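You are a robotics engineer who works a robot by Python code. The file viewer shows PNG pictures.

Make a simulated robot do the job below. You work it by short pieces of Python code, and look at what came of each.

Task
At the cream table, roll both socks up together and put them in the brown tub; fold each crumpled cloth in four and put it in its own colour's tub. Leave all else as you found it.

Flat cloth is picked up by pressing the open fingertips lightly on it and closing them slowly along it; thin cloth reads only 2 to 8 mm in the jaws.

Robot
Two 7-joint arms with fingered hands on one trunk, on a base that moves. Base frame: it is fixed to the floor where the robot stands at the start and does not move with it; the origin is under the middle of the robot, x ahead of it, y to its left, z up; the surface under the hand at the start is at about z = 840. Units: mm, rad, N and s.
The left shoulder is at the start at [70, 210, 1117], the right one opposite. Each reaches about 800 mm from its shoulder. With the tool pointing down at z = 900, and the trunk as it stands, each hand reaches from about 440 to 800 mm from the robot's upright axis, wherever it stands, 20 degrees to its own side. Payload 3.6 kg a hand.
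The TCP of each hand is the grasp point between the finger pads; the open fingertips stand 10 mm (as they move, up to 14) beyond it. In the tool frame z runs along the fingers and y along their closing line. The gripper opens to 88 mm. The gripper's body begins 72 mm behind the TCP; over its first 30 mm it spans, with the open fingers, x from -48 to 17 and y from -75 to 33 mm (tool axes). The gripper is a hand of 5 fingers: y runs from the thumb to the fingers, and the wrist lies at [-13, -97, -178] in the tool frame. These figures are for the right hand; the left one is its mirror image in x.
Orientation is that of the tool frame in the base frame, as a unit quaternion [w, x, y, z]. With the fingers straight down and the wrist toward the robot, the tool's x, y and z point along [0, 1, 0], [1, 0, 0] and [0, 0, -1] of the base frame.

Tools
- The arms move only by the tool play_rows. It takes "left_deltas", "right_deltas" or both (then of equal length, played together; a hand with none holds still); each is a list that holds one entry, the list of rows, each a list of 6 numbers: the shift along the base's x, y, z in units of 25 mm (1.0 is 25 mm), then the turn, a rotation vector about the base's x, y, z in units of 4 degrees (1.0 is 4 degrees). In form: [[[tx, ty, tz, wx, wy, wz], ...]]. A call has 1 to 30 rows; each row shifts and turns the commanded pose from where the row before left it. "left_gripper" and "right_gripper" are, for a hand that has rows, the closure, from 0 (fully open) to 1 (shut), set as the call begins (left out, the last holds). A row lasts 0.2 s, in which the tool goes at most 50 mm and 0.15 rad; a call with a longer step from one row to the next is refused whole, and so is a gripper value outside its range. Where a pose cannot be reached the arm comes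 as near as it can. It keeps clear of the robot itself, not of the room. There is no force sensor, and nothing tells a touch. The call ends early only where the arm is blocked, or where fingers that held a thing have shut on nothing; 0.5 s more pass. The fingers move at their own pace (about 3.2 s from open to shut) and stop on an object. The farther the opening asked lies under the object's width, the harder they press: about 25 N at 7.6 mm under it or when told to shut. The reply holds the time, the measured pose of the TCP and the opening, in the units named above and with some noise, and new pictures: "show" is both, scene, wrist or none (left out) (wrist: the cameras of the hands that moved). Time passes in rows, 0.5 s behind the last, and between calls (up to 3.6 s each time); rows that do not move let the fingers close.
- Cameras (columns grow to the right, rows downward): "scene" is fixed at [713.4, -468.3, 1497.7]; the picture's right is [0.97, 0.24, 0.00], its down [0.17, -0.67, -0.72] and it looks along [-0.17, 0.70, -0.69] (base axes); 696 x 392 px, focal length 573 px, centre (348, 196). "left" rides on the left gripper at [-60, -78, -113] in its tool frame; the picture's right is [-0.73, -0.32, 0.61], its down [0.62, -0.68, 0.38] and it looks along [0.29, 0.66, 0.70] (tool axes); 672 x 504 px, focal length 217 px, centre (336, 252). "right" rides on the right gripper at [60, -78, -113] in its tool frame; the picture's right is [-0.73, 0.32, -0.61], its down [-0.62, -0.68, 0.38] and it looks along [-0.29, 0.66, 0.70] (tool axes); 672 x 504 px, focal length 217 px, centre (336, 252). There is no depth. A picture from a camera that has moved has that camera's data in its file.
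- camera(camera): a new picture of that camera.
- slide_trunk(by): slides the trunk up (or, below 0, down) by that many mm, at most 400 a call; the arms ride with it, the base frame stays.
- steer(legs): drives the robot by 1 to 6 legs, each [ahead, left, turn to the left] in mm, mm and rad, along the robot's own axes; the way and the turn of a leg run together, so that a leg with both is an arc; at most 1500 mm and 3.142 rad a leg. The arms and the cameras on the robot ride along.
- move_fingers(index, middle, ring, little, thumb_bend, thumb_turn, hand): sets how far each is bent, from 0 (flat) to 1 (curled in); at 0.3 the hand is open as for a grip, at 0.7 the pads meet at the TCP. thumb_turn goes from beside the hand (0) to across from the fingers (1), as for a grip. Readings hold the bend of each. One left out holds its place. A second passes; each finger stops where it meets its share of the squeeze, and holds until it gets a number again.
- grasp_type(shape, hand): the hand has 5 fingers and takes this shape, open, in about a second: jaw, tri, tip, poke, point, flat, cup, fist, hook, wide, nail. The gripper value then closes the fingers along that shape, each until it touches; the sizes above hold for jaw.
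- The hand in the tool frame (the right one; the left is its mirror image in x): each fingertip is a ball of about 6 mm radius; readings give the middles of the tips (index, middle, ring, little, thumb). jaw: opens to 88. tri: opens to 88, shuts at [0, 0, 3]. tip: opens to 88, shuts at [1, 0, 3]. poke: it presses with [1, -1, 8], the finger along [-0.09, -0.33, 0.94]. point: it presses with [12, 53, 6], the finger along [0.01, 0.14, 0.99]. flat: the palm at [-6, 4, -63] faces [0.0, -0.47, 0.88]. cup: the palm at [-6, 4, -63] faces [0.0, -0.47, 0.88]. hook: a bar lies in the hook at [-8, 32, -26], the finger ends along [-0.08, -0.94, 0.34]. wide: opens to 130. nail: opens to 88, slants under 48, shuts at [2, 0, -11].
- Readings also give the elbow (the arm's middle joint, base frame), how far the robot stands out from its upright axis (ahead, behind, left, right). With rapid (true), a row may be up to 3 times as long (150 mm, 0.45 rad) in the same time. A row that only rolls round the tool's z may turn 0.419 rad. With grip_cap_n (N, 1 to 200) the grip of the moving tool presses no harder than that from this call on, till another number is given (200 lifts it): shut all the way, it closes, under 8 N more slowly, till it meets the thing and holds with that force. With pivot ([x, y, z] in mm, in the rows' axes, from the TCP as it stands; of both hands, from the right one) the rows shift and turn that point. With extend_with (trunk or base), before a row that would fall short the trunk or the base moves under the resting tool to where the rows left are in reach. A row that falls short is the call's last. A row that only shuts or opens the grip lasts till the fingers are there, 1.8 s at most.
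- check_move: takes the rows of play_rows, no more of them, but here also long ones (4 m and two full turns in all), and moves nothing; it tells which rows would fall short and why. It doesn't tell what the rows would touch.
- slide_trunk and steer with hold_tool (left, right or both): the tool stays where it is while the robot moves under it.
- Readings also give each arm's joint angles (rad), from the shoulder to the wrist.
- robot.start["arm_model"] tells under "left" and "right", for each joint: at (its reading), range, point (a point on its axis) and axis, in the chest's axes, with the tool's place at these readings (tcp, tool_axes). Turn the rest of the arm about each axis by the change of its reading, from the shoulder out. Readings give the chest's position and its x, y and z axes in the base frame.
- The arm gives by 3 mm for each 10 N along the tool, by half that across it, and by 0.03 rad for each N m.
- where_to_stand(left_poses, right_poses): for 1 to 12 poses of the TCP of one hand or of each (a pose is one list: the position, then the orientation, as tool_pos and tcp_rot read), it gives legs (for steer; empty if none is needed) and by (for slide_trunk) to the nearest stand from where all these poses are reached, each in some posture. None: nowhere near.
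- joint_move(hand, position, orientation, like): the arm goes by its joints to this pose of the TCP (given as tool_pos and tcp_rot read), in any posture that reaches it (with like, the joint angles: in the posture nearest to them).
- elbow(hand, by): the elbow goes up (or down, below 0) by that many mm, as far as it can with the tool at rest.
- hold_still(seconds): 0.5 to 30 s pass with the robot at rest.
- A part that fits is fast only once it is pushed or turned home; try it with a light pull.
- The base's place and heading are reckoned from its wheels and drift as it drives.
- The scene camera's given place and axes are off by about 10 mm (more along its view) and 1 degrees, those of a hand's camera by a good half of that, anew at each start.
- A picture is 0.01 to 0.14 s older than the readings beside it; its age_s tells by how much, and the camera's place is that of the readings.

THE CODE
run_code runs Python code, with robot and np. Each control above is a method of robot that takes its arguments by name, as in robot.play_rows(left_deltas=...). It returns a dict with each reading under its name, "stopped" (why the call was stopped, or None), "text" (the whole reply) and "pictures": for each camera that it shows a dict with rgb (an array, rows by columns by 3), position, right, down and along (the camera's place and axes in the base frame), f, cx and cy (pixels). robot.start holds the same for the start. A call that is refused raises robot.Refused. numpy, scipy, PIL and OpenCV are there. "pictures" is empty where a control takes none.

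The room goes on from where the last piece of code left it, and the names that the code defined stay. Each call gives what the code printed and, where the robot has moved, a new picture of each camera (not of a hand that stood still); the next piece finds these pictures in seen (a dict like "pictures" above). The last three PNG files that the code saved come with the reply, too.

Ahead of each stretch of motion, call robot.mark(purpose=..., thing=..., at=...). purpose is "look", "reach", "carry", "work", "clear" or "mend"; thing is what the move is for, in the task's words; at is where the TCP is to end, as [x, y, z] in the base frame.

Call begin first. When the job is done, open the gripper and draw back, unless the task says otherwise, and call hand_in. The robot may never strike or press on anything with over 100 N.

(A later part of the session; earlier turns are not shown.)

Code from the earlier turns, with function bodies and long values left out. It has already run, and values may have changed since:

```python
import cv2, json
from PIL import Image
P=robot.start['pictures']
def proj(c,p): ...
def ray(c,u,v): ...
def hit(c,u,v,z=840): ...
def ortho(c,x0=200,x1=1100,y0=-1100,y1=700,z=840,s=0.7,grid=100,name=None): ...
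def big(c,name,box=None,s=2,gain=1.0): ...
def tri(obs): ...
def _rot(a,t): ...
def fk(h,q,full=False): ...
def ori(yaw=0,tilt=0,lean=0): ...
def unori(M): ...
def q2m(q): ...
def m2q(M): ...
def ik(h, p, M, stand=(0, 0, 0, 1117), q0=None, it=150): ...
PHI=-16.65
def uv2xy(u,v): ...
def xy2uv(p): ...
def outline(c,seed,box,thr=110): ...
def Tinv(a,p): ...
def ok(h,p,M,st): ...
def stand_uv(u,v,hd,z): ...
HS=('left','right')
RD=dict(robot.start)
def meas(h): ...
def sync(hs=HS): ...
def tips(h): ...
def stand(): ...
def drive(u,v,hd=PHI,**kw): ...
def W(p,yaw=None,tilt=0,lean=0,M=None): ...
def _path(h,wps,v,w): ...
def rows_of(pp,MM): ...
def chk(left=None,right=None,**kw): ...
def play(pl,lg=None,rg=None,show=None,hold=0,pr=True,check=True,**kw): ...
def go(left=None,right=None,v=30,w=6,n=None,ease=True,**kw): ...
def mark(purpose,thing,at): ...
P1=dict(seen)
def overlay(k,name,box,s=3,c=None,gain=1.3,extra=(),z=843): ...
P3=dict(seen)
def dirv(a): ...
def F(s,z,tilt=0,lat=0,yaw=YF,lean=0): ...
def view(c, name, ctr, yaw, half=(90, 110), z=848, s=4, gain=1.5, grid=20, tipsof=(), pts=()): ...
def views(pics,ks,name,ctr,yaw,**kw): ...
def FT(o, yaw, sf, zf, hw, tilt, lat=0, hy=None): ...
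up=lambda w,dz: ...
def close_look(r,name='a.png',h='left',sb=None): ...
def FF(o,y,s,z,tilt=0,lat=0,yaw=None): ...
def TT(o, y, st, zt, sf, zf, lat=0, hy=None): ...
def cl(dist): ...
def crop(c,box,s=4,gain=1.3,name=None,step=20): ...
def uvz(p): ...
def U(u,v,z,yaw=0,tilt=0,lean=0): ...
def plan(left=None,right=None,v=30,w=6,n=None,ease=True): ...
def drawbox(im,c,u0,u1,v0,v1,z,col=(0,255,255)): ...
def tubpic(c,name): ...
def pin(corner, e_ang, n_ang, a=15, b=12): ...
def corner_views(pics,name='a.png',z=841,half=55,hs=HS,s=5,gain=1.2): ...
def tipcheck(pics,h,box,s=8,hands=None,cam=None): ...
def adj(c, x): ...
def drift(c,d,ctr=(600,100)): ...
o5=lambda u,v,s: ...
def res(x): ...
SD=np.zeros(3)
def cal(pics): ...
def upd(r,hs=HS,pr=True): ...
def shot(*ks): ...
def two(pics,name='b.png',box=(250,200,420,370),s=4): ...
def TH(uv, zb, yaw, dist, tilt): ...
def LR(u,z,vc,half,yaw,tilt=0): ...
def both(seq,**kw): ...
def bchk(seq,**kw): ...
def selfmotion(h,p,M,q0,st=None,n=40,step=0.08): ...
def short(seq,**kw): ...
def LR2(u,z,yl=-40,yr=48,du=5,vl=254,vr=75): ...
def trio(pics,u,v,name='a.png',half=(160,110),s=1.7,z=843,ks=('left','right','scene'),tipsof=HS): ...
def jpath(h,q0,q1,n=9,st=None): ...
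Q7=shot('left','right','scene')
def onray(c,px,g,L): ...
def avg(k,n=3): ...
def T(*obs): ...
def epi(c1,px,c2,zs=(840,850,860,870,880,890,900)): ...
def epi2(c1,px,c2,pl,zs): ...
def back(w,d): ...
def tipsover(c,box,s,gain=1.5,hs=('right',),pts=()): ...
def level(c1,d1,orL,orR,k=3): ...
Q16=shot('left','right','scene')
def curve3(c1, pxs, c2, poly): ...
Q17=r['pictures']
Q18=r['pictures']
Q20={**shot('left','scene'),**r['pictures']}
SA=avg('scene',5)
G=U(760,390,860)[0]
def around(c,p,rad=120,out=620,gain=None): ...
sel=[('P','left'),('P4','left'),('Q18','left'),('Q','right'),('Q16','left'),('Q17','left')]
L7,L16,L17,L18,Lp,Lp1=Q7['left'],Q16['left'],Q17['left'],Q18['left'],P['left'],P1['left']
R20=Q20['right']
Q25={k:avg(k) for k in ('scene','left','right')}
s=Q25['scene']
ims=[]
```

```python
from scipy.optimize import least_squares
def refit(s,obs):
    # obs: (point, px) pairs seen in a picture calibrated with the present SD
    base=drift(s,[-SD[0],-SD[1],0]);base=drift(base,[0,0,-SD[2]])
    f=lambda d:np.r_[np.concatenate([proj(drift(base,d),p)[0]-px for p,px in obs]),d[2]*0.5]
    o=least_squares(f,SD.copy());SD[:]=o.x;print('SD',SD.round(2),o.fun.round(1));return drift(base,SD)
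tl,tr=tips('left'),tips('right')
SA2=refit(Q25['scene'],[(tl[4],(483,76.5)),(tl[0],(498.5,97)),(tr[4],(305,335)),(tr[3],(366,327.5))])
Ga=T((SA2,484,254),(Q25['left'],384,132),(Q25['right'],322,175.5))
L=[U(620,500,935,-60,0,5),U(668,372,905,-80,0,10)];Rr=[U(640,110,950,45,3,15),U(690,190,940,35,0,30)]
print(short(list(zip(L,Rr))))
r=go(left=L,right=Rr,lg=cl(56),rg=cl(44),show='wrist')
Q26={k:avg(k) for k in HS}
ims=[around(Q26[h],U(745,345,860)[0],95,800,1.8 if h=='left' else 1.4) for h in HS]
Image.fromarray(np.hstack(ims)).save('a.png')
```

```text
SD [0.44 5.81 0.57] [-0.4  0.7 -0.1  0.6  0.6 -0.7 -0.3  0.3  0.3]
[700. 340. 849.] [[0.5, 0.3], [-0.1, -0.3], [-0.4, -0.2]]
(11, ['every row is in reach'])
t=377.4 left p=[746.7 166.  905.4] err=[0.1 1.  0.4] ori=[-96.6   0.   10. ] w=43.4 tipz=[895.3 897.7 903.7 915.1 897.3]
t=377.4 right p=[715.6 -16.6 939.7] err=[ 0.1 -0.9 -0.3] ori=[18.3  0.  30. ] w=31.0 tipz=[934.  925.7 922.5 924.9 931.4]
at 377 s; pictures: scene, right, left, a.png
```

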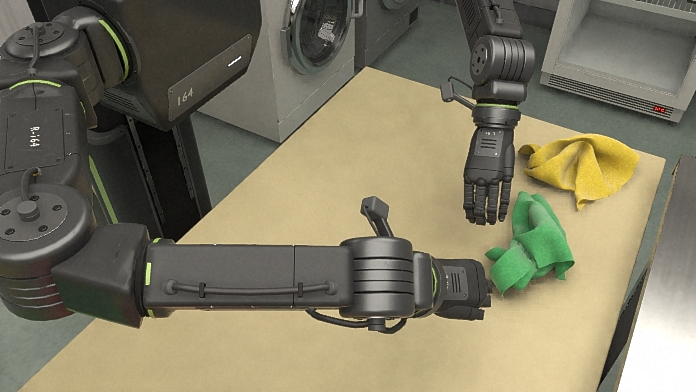

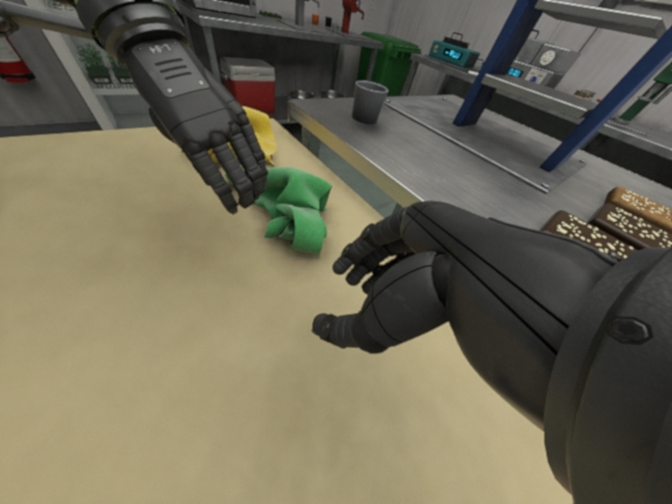

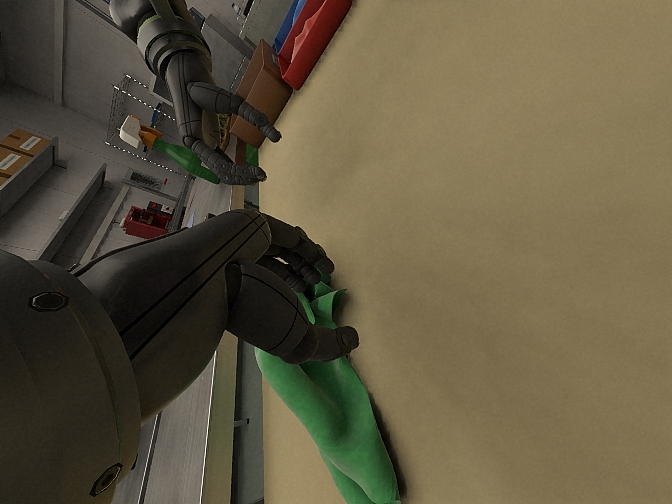

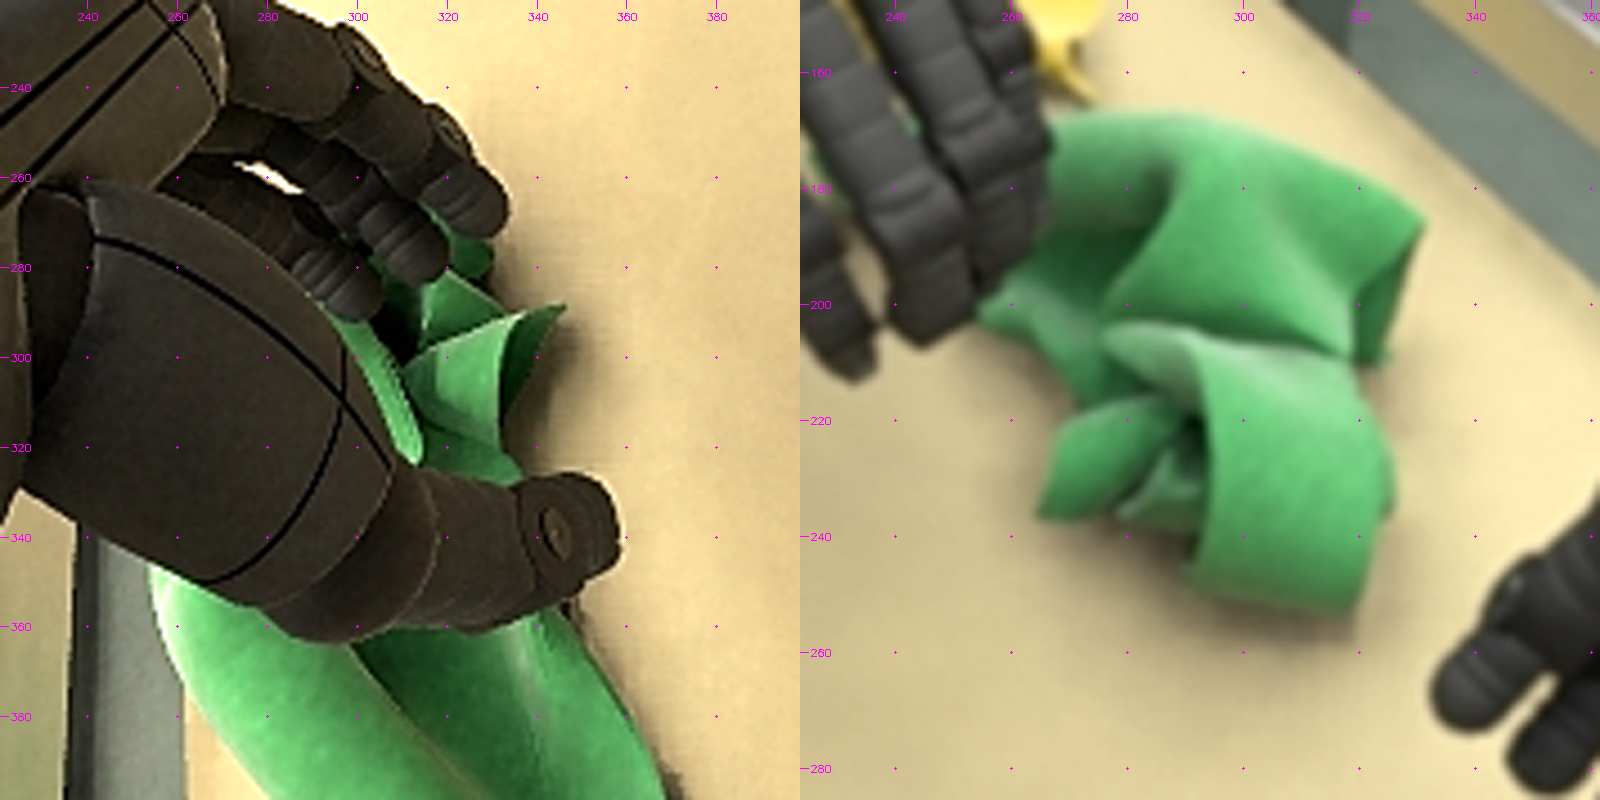

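```python
l,rr=Q26['left'],Q26['right'];s=avg('scene')
print('tip');Ga=T((l,346,288.5),(rr,264.5,236.5),(s,484,254))
print('mouth');E=curve3(s,[(486,252),(489,249.5),(492,247.5),(496,246.3),(500,247.3)],l,[(346,288.5),(338,290),(334,294),(332.5,302),(331.5,312),(332,321)])
for p in E: print(uvz(p))
print('floor edge',[uvz(hit(l,*p,842)) for p in [(342,297),(338,304),(333,314),(336,325)]])
print('right foot',[uvz(hit(rr,*p,842)) for p in [(270,237),(277,237),(281,237),(290,239),(290,247),(318,253)]])
print('inner lobe');T((l,320,281),(rr,290,223))
print('loop near end');T((l,313,324),(rr,276,205),(s,513,238))
ims=[view(c,None,uv2xy(715,345),PHI,half=(45,45),z=850,s=6,gain=g,grid=10) for c,g in ((s,1.1),(l,1.8),(rr,1.4),(L18,1.8),(P3['left'],1.8),(L16,1.8))]
Image.fromarray(np.vstack([np.hstack(ims[:3]),np.hstack(ims[3:])])).save('a.png')
```

```text
tip
[700. 340. 849.] [[-0.4, 0.1], [-0.5, 0.0], [0.1, 0.3]]
mouth
[701. 341. 854.]
[704. 343. 859.]
[707. 347. 861.]
[711. 352. 861.]
[716. 356. 858.]
floor edge [array([713., 342., 842.]), array([721., 346., 842.]), array([731., 353., 842.]), array([730., 366., 842.])]
right foot [array([708., 341., 842.]), array([717., 337., 842.]), array([722., 335., 842.]), array([731., 326., 842.]), array([724., 313., 842.]), array([752., 287., 842.])]
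inner lobe
[725. 325. 868.] [[-6.1, 3.0], [-3.3, 4.5]]
loop near end
[729. 367. 873.] [[-0.2, -0.1], [-1.0, -1.0], [0.0, 1.2]]
at 377 s; pictures: a.png
```

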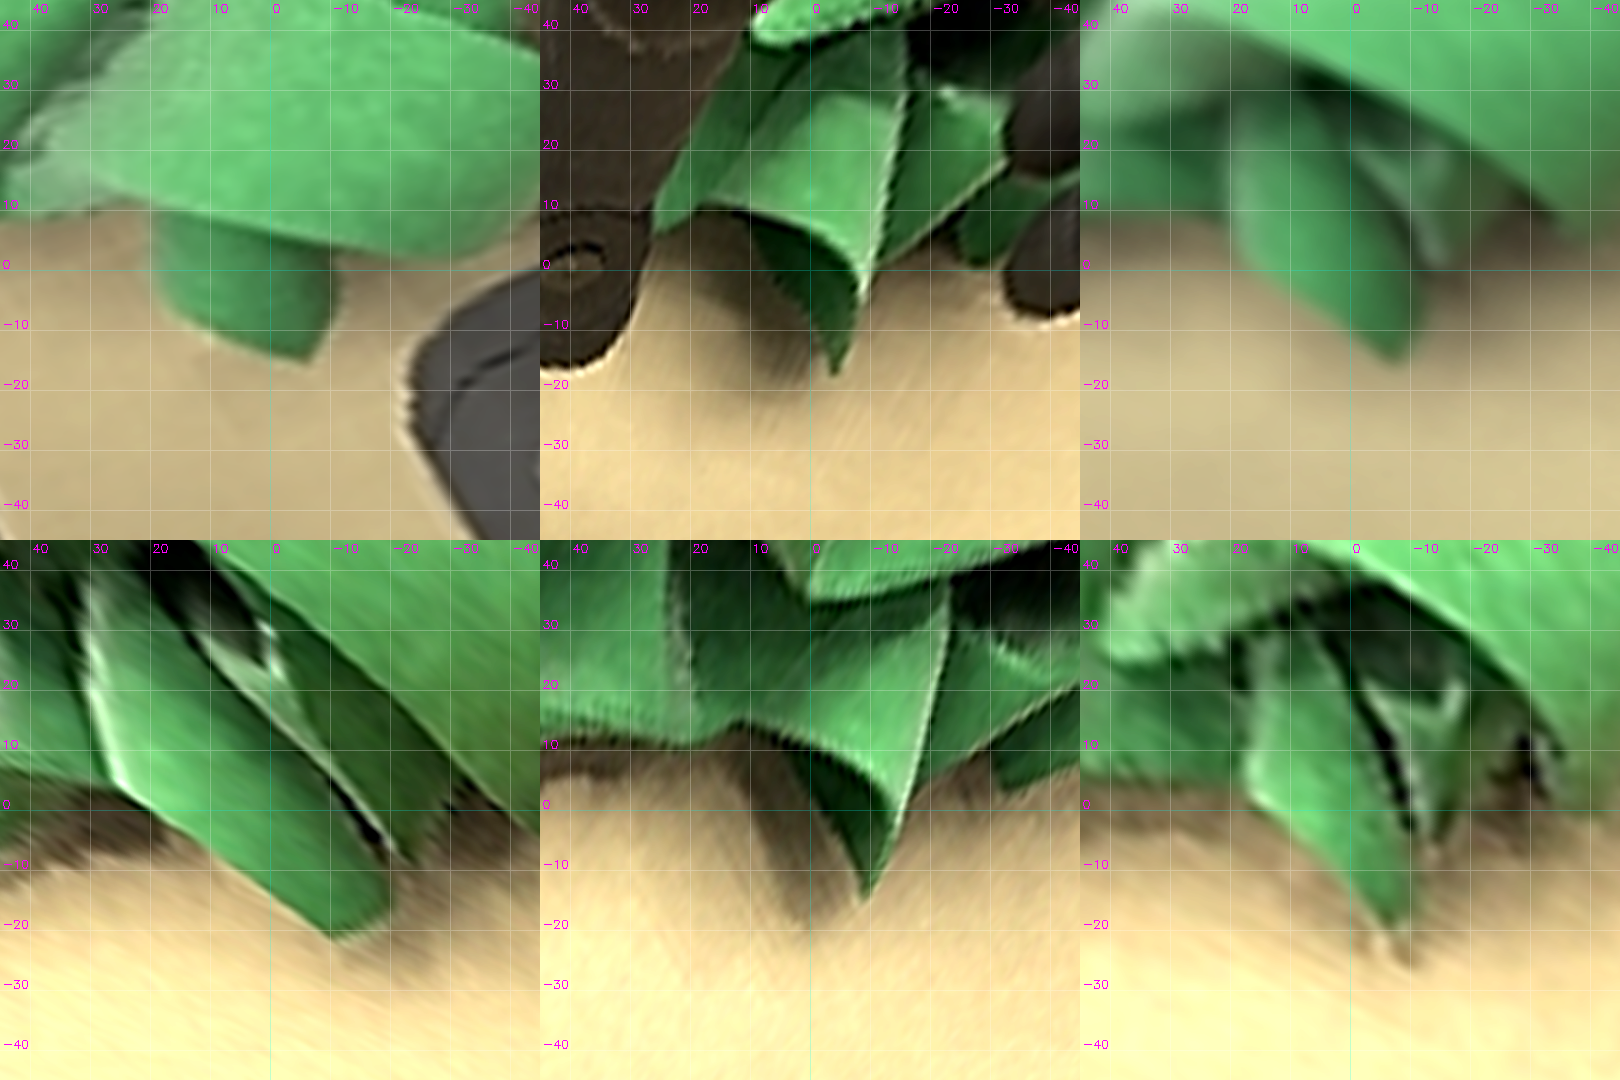

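```python
gA=U(709,342,855,-88,0,43)
pre=back(gA,32);print(uvz(pre[0]),ik('left',*gA,stand(),q0=RD['left_joint angles'])[:4])
chk(left=[pre,gA])
mark('reach','green cloth',gA[0])
r=go(left=[pre,gA],lg=cl(40),v=18,show='wrist')
print(RD['left_joint angles'])
Q27=shot('left','right','scene')
Image.fromarray(np.hstack([tipsover(Q27['left'],(280,220,420,360),5,1.9,hs=['left']),tipsover(Q27['right'],(215,180,335,300),700/120,1.5,hs=['left'])])).save('b.png')
```

```text
[687. 341. 878.] (array([ 1.16076594,  0.56660836, -1.39707203,  1.65174872,  0.88279636,
       -0.64434994, -0.56929761]), np.float64(1.483960259899852e-13), np.float64(0.7693700563518641), 6)
9 rows: every row is in reach
left fingertips at the last pose, as now bent (base frame): [[769.0, 99.0, 849.0], [779.0, 96.0, 859.0], [787.0, 94.0, 871.0], [789.0, 91.0, 887.0], [786.0, 152.0, 854.0]]
t=379.6 left p=[777.7 125.2 855. ] err=[0.4 0.7 0. ] ori=[-1.049e+02  1.000e-01  4.310e+01] w=28.3 tipz=[842.7 853.2 864.7 881.1 847.8]
[1.578, 0.525, -1.979, 1.644, 0.714, -0.344, -0.016]
at 380 s; pictures: scene, left, b.png
```

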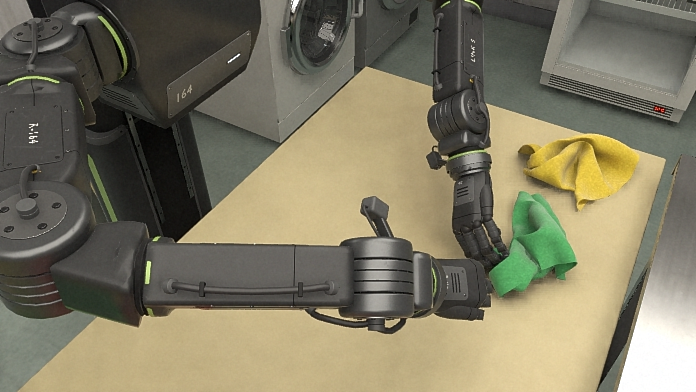

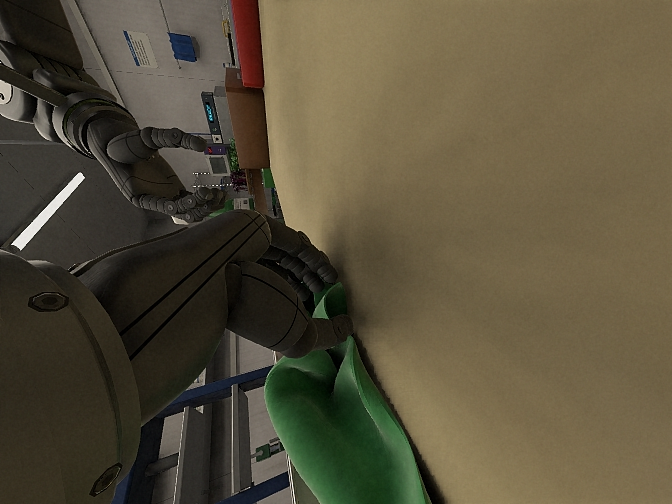

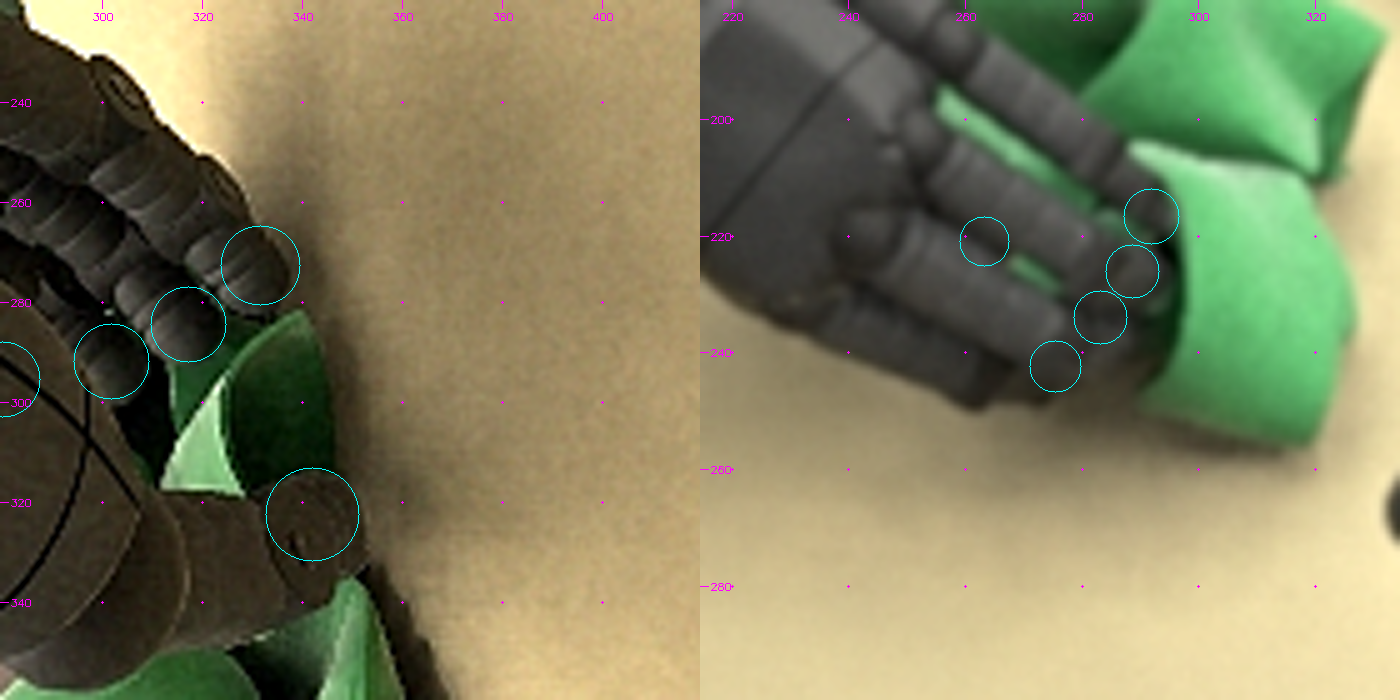

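```python
l=Q27['left']
def onv(c,px,v):
    d=ray(c,*px);o=np.array(c['position']);n=np.r_[dirv(PHI+90),0];return o+d*((v-o@n)/(d@n))
for v_ in (334,338,342): print(uvz(onv(l,(340,282),v_)))
gA=U(712,341,855,-88,0,43)
r=go(left=[gA],n=1,hold=5,lg=1,show='wrist',grip_cap_n=25)
print(RD['left_fingertips'])
Q28=shot('left','right','scene')
Image.fromarray(np.hstack([crop(Q28['left'],(280,220,420,360),5,1.9),crop(Q28['right'],(215,180,335,300),700/120,1.5)])).save('c.png')
```

```text
[707. 334. 846.]
[700. 338. 848.]
[694. 342. 850.]
t=381.4 left p=[780.2 123.7 855.4] err=[0.3 1.  0.4] ori=[-1.049e+02  1.000e-01  4.310e+01] w=0.0 tipz=[844.1 852.7 864.5 881.3 846.4]
[[-4.7, 1.4, 2.9], [10.2, 1.9, 5.0], [22.7, -1.5, 0.6], [36.4, -1.0, -9.6], [0.0, -8.8, 4.1]]
at 382 s; pictures: scene, left, c.png
```

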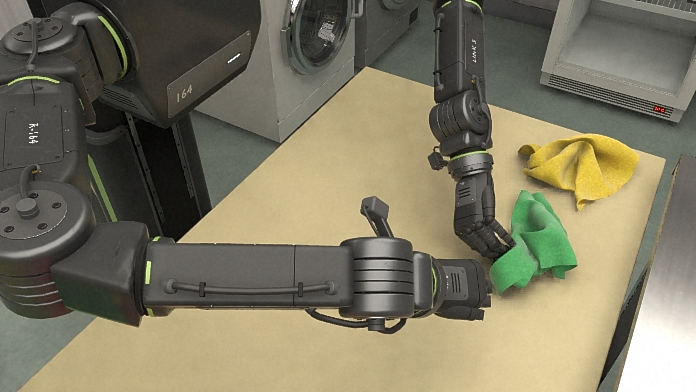

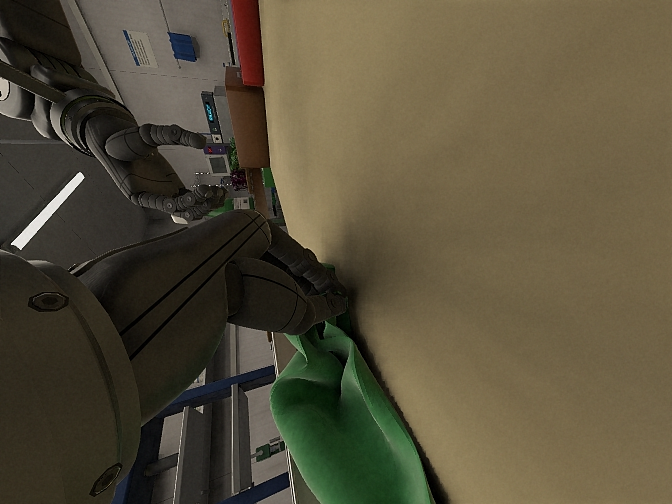

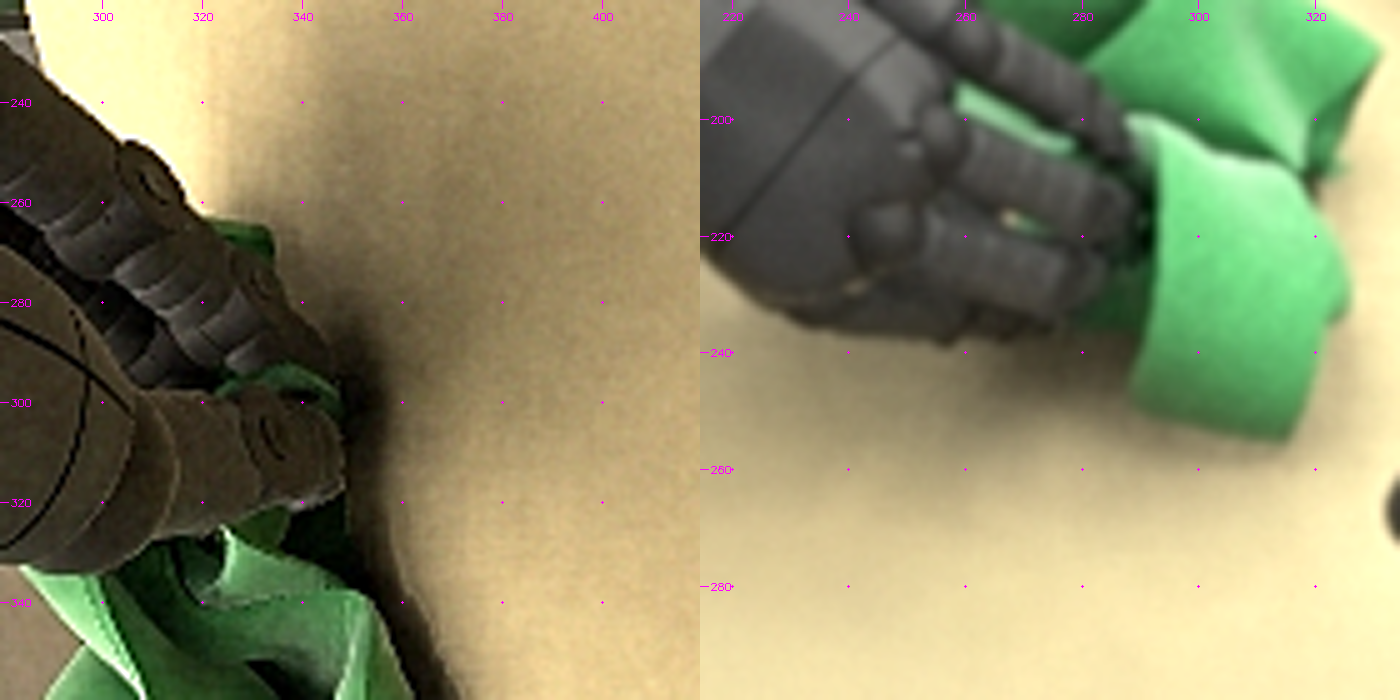

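```python
L=[U(685,345,925,-82,2,32),U(660,365,1080,-55,12,5),U(635,390,1225,-32,24,-22)]
Rr=[U(660,170,950,28,0,38),U(620,160,975,18,0,55),U(595,170,990,10,0,66)]
print(short(list(zip(L,Rr))),ik('left',*L[-1],stand(),q0=[2.4,0.9,-1.9,1.8,1.6,-0.6,0.5])[:4])
mark('work','green cloth',L[-1][0])
r=go(left=L,right=Rr,show='both',hold=2)
print(RD['left_fingertips'],RD['right_joint angles'],RD['left_joint angles'])
```

```text
(16, ['every row is in reach']) (array([ 1.89633796,  0.83677798, -1.31849821,  1.74508111,  1.7760675 ,
       -0.88993057,  0.51483572]), np.float64(1.8324672950146313e-13), np.float64(0.5237894315733126), 6)
t=390.1 left p=[ 721.1  192.5 1224.7] err=[ 1.   0.8 -0.3] ori=[-48.8  23.8 -21.7] w=0.0 tipz=[1219.4 1211.8 1209.9 1214.2 1217.9]
t=390.1 right p=[619.2  -6.9 989.9] err=[ 0.4  0.7 -0.1] ori=[-6.6  0.1 66. ] w=31.0 tipz=[987.6 973.5 962.7 955.  983.7]
[[-6.0, 4.4, 3.7], [9.0, -3.3, 3.0], [22.7, -1.5, 0.6], [36.4, -1.0, -9.6], [-0.6, -0.7, 0.8]] [1.361, 1.286, -1.541, 1.974, 2.463, -0.393, 0.211] [2.281, 0.831, -1.826, 1.724, 2.11, -0.654, 0.351]
at 390 s; pictures: scene, right, left
```

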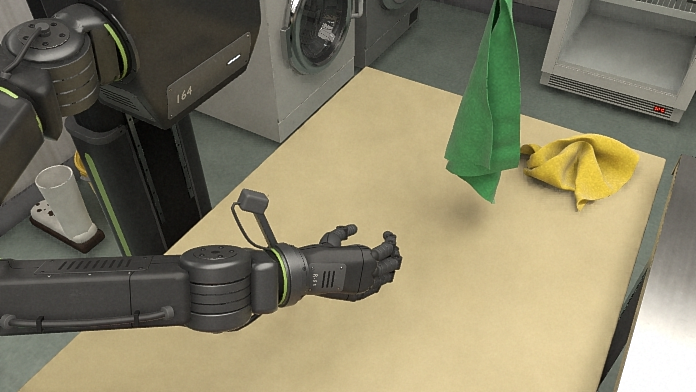

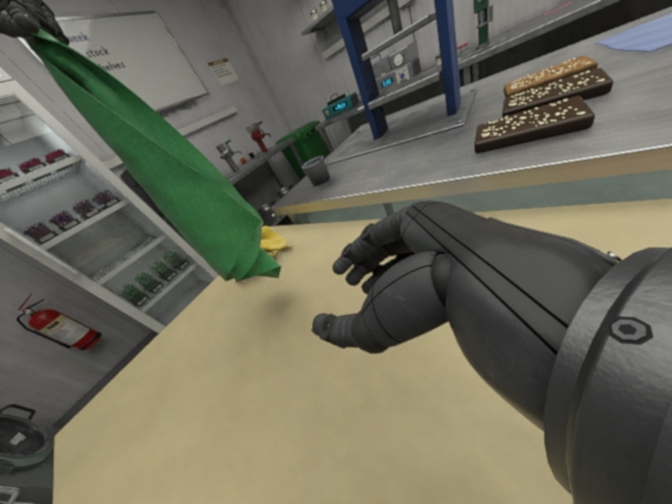

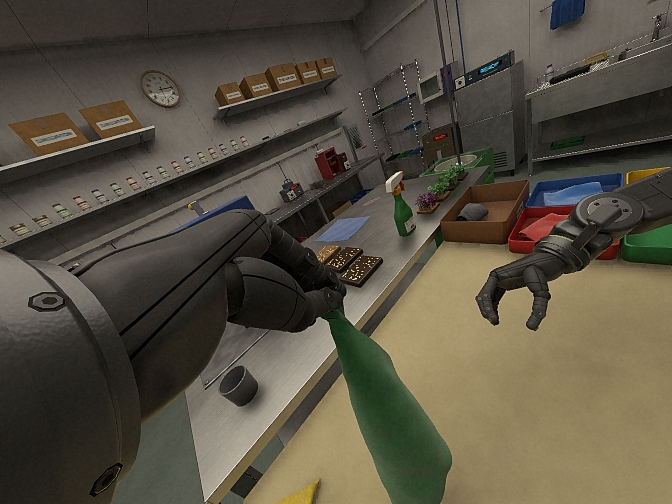

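```python
Q29={k:avg(k) for k in ('scene','right','left')}
crop(Q29['scene'],(420,0,550,215),s=5.5,gain=1.4,name='a.png',step=10)
crop(Q29['right'],(20,20,300,300),s=4,gain=1.7,name='b.png',step=20)
crop(Q29['right'],(180,180,300,300),s=8,gain=1.7,name='c.png',step=10);
```

```text
at 394 s; pictures: a.png, b.png, c.png
```

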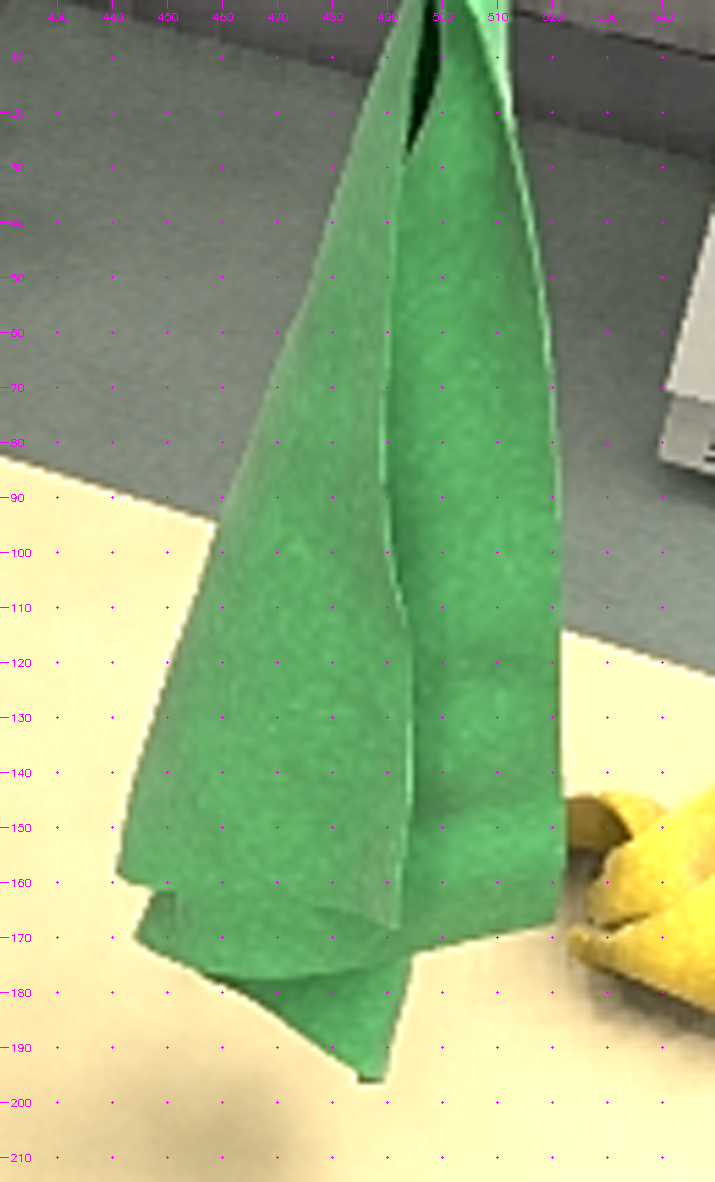

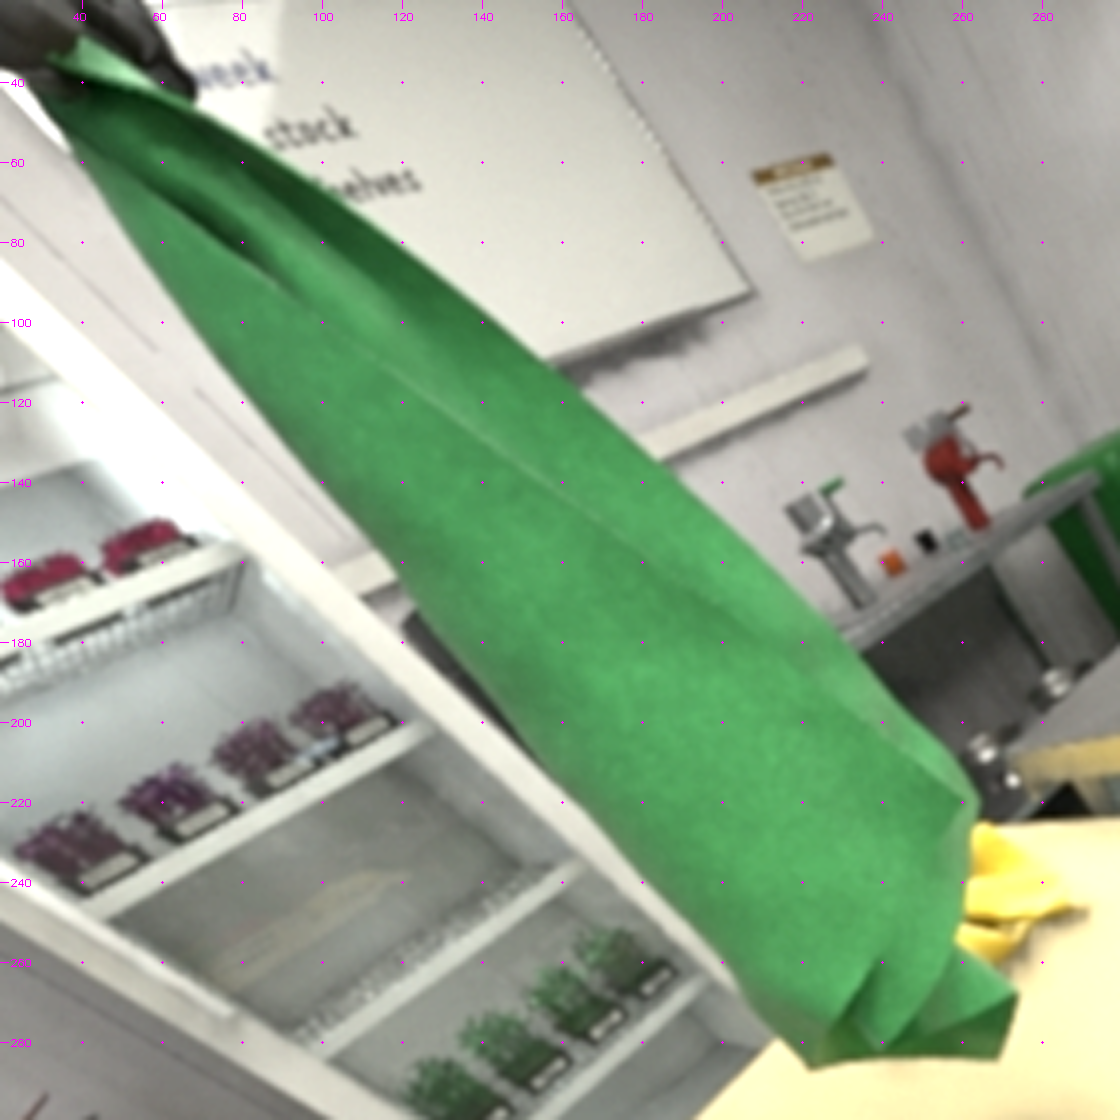

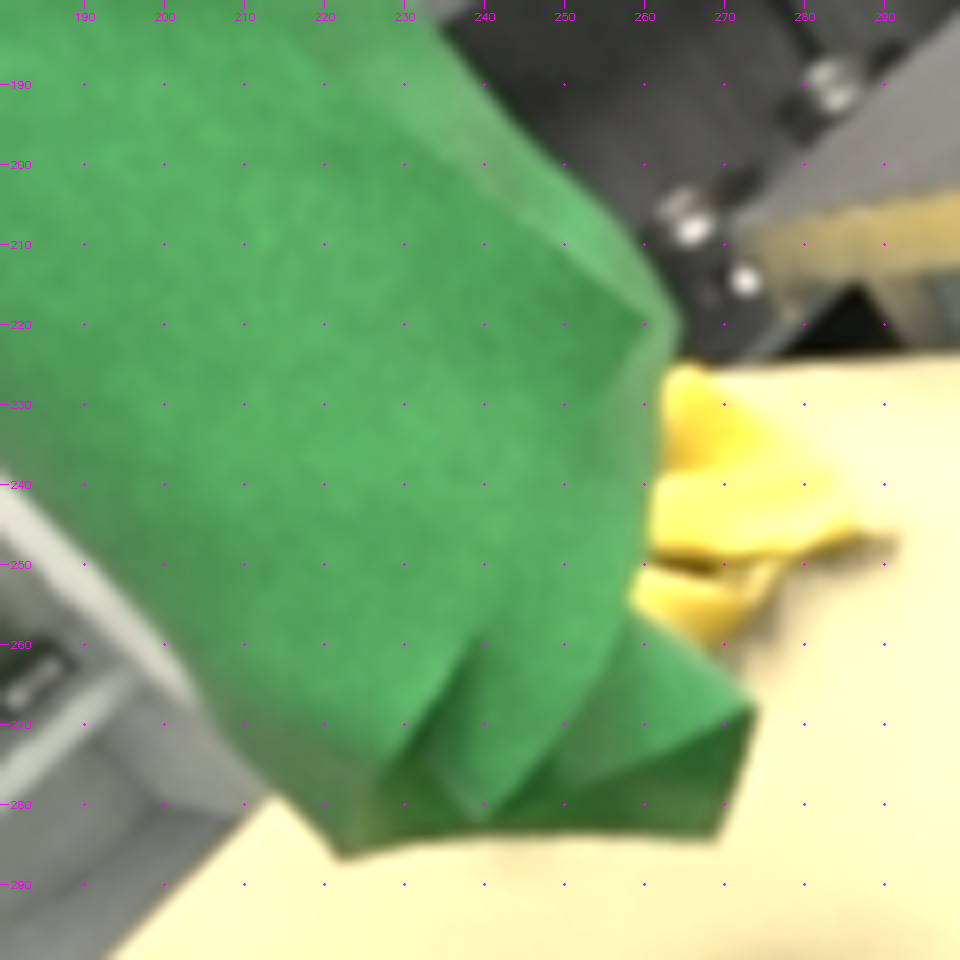

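```python
s,rr,l=Q29['scene'],Q29['right'],Q29['left']
print('outer');B1=T((s,492,168),(rr,260,220))
print('far');B2=T((s,521,167),(rr,264.5,220))
print('outer fold');T((s,440.5,158),(rr,222,287))
print('second fold');T((s,444,170),(rr,239,282))
print('C');T((s,489,196),(rr,274,268));T((s,485,196),(rr,269,284))
print('second bottom');[print(uvz(p)) for p in curve3(s,[(456,177),(470,177.5),(485,175),(495,173),(510,169)],rr,[(239,282),(250,270),(258,255),(262,240),(262.5,225)])]
print('outer bottom');[print(uvz(p)) for p in curve3(s,[(451,161),(465,162),(480,165)],rr,[(226,278),(238,260),(247,243),(253,229),(260,220)])]
print('outer edge');[print(uvz(p)) for p in curve3(s,[(495,145),(494,115),(490,95),(490,60)],rr,[(260,220),(240,205),(215,183),(190,165),(150,135),(90,92)])]
print('far edge');[print(uvz(p)) for p in curve3(s,[(522.5,150),(521.5,115),(521,90),(519,55)],rr,[(264.5,220),(258,208),(245,198),(232,182),(190,138),(150,105),(90,58)])]
Image.fromarray(tipsover(l,(330,290,500,504),4,1.8,hs=[],pts=[B1,B2])).save('a.png')
```

```text
outer
[ 680.  350. 1000.] [[0.1, 0.5], [-0.5, -0.1]]
far
[709. 392. 981.] [[0.2, 1.3], [-1.1, -0.3]]
outer fold
[594. 390. 952.] [[-0.1, -0.4], [0.5, 0.0]]
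second fold
[609. 370. 948.] [[0.0, 0.2], [-0.2, -0.0]]
C
[674. 400. 905.] [[0.0, 0.4], [-0.3, -0.1]]
[661. 433. 871.] [[0.0, 0.4], [-0.3, -0.1]]
second bottom
[632. 356. 958.]
[649. 366. 957.]
[660. 404. 938.]
[682. 363. 983.]
[696. 384. 981.]
outer bottom
[617. 371. 969.]
[635. 378. 970.]
[661. 361. 989.]
outer edge
[ 675.  360. 1030.]
[ 665.  362. 1072.]
[ 655.  361. 1099.]
[ 644.  368. 1140.]
far edge
[ 705.  386. 1016.]
[ 694.  380. 1072.]
[ 687.  377. 1108.]
[ 674.  379. 1150.]
at 394 s; pictures: a.png
```

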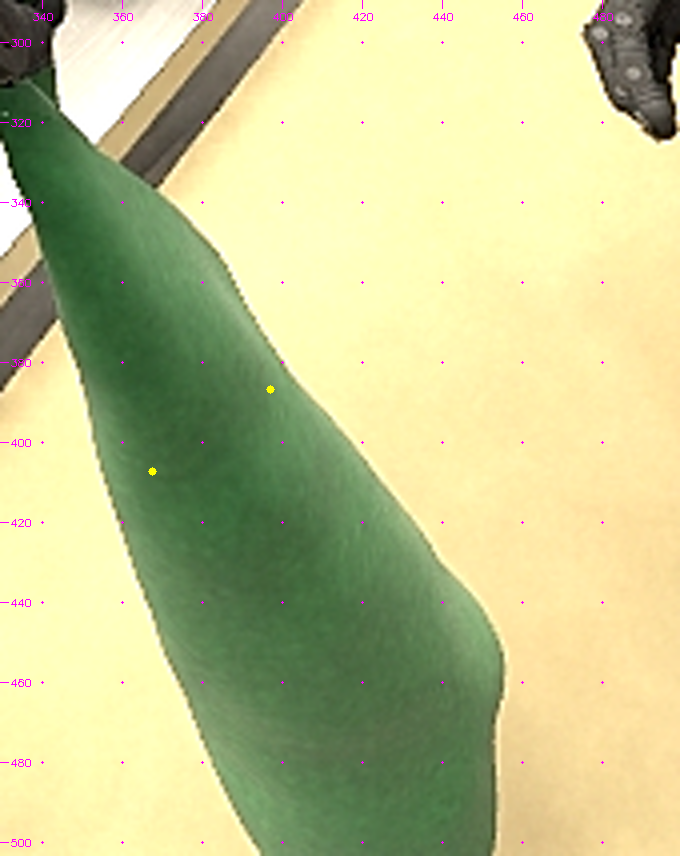

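```python
wl=U(610,380,1225,-57,24,-22)
gB=U(624,338,1005,35,0,55);pre=back(gB,65);print(uvz(pre[0]))
L=[U(622,385,1225,-45,24,-22),wl];Rr=[U(630,225,1025,24,0,60),pre]
print(short(list(zip(L+[wl],Rr+[gB]))))
mark('reach','green cloth',gB[0])
r=go(left=L,right=Rr,rg=cl(40),v=20,w=4,hold=2)
print(RD['right_joint angles'],RD['left_joint angles'])
```

```text
[ 655.  294. 1042.]
(9, ['every row is in reach'])
t=396.8 left p=[ 694.   190.1 1225.1] err=[0.7 0.8 0.1] ori=[-73.7  24.  -21.9] w=0.0 tipz=[1219.8 1212.1 1210.2 1214.4 1218.3]
t=396.8 right p=[ 711.6   95.4 1042.6] err=[0.2 0.9 0.3] ori=[18.4 -0.3 55. ] w=28.8 tipz=[1039.2 1027.2 1016.7 1012.5 1035.6]
[1.567, 0.703, -1.503, 1.449, 2.398, -0.853, 0.185] [2.028, 0.777, -1.543, 1.525, 2.491, -0.953, -0.236]
at 397 s; pictures: scene, right, left
```

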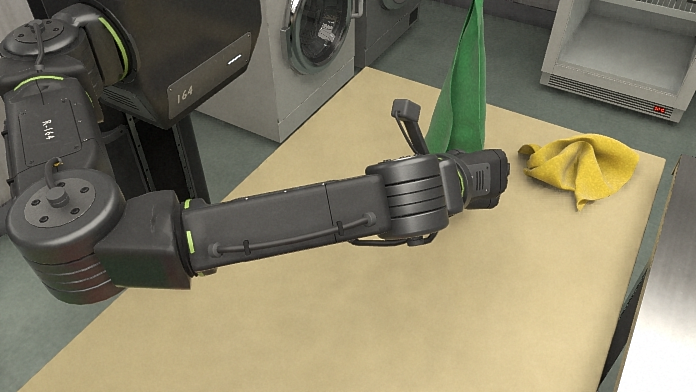

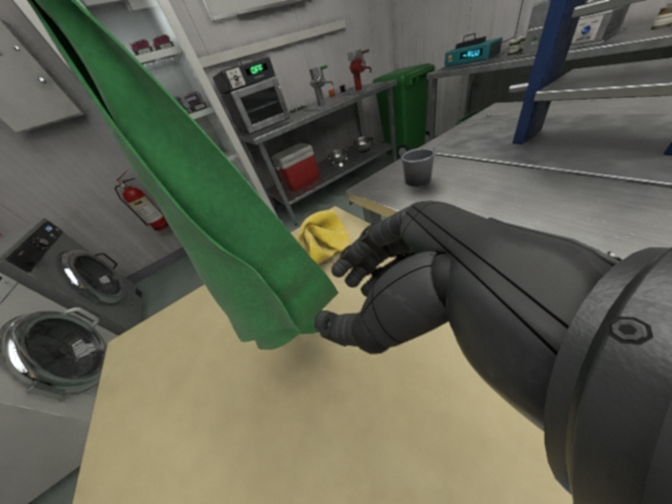

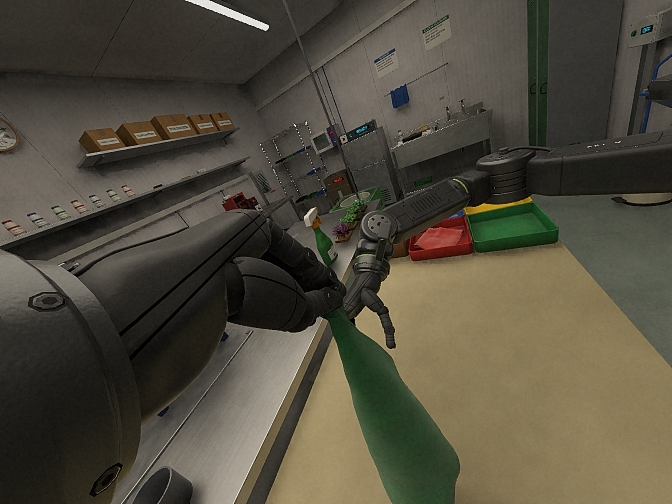

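```python
Q30={k:avg(k) for k in ('scene','right')}
Image.fromarray(np.hstack([tipsover(Q30['scene'],(390,90,540,240),6,1.4,pts=[gB[0]]),tipsover(Q30['right'],(190,170,390,370),4.5,1.7,pts=[gB[0]])])).save('a.png')
```

```text
at 400 s; pictures: a.png
```

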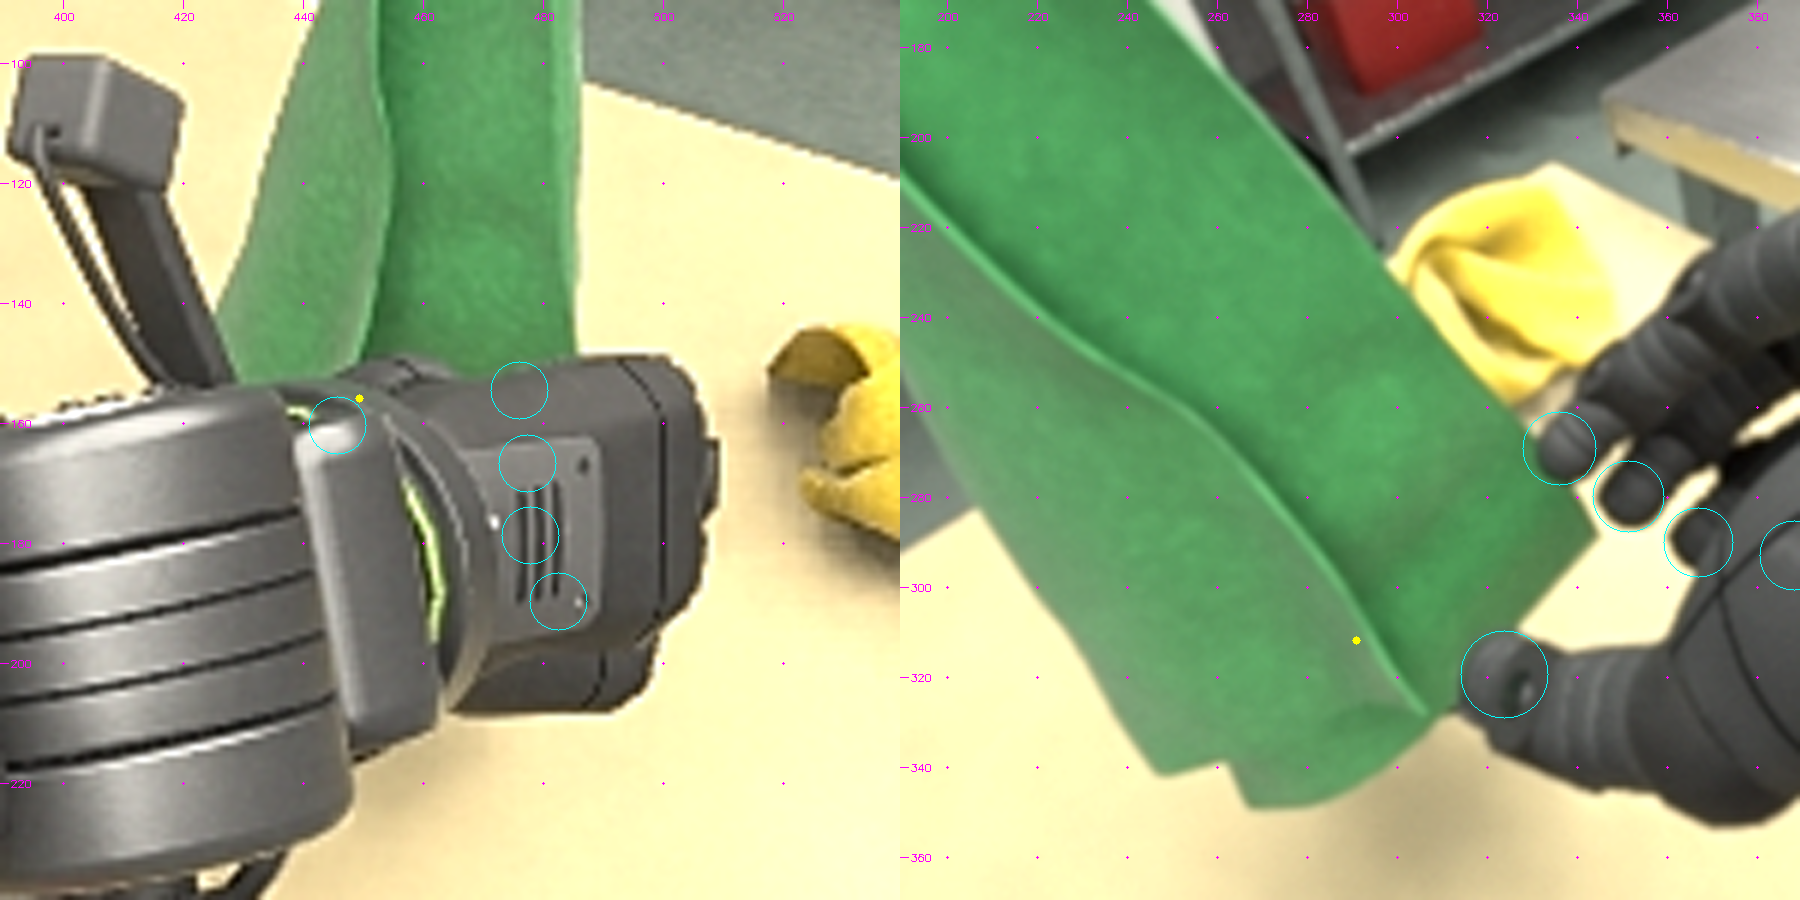

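```python
s,rr=Q30['scene'],Q30['right']
for z in (995,1000,1005): print('B1',uvz(hit(rr,306.5,328,z)))
for z in (976,981,986): print('B2',uvz(hit(rr,345,289,z)))
print('outer edge');[print(uvz(p)) for p in curve3(s,[(449.5,149),(452.5,137),(454.8,120),(452.5,100)],rr,[(306.5,328),(296,313),(282,290),(268,274),(254,260),(232,248),(215,235),(190,209),(160,170),(130,140)])]
print('far edge');[print(uvz(p)) for p in curve3(s,[(485.5,147),(485.7,130),(486.3,105)],rr,[(345,289),(328,262),(312,246),(298,228),(278,205),(262,188),(246,170),(215,135)])]
print('second bottom',[uvz(hit(rr,*p,z)) for p,z in [((327,308),981),((312,326),980),((300,337),965),((285,347),957),((267,349),948)]])
print('outer bottom',[uvz(hit(rr,*p,z)) for p,z in [((290,327),990),((280,333),975),((263,339),969),((248,342),952)]])
```

```text
B1 [627. 322. 995.]
B1 [ 627.  318. 1000.]
B1 [ 627.  314. 1005.]
B2 [682. 345. 976.]
B2 [680. 341. 981.]
B2 [679. 337. 986.]
outer edge
[ 627.  325. 1027.]
[ 627.  329. 1044.]
[ 624.  337. 1065.]
[ 615.  343. 1088.]
far edge
[ 669.  337. 1040.]
[ 663.  342. 1061.]
[ 656.  348. 1092.]
second bottom [array([654., 336., 981.]), array([632., 330., 980.]), array([618., 339., 965.]), array([600., 347., 957.]), array([582., 365., 948.])]
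outer bottom [array([616., 337., 990.]), array([605., 350., 975.]), array([587., 362., 969.]), array([569., 385., 952.])]
at 400 s; pictures: none, as the robot has not moved
```

```python
gB=U(616.5,331.5,1007,30,0,55)
r=go(right=[back(gB,40),gB],rg=cl(30),v=12,show='wrist',hold=1)
Q31=shot('right','left','scene')
Image.fromarray(np.hstack([tipsover(Q31['right'],(250,200,420,370),5,1.7),tipsover(Q31['left'],(320,290,490,460),5,1.9)])).save('a.png')
```

```text
t=403.0 right p=[ 685.7  141.8 1007.2] err=[0.1 0.8 0.2] ori=[13.6 -0.2 55.1] w=14.8 tipz=[1003.1  992.   982.1  976.9  998.7]
at 403 s; pictures: scene, right, a.png
```

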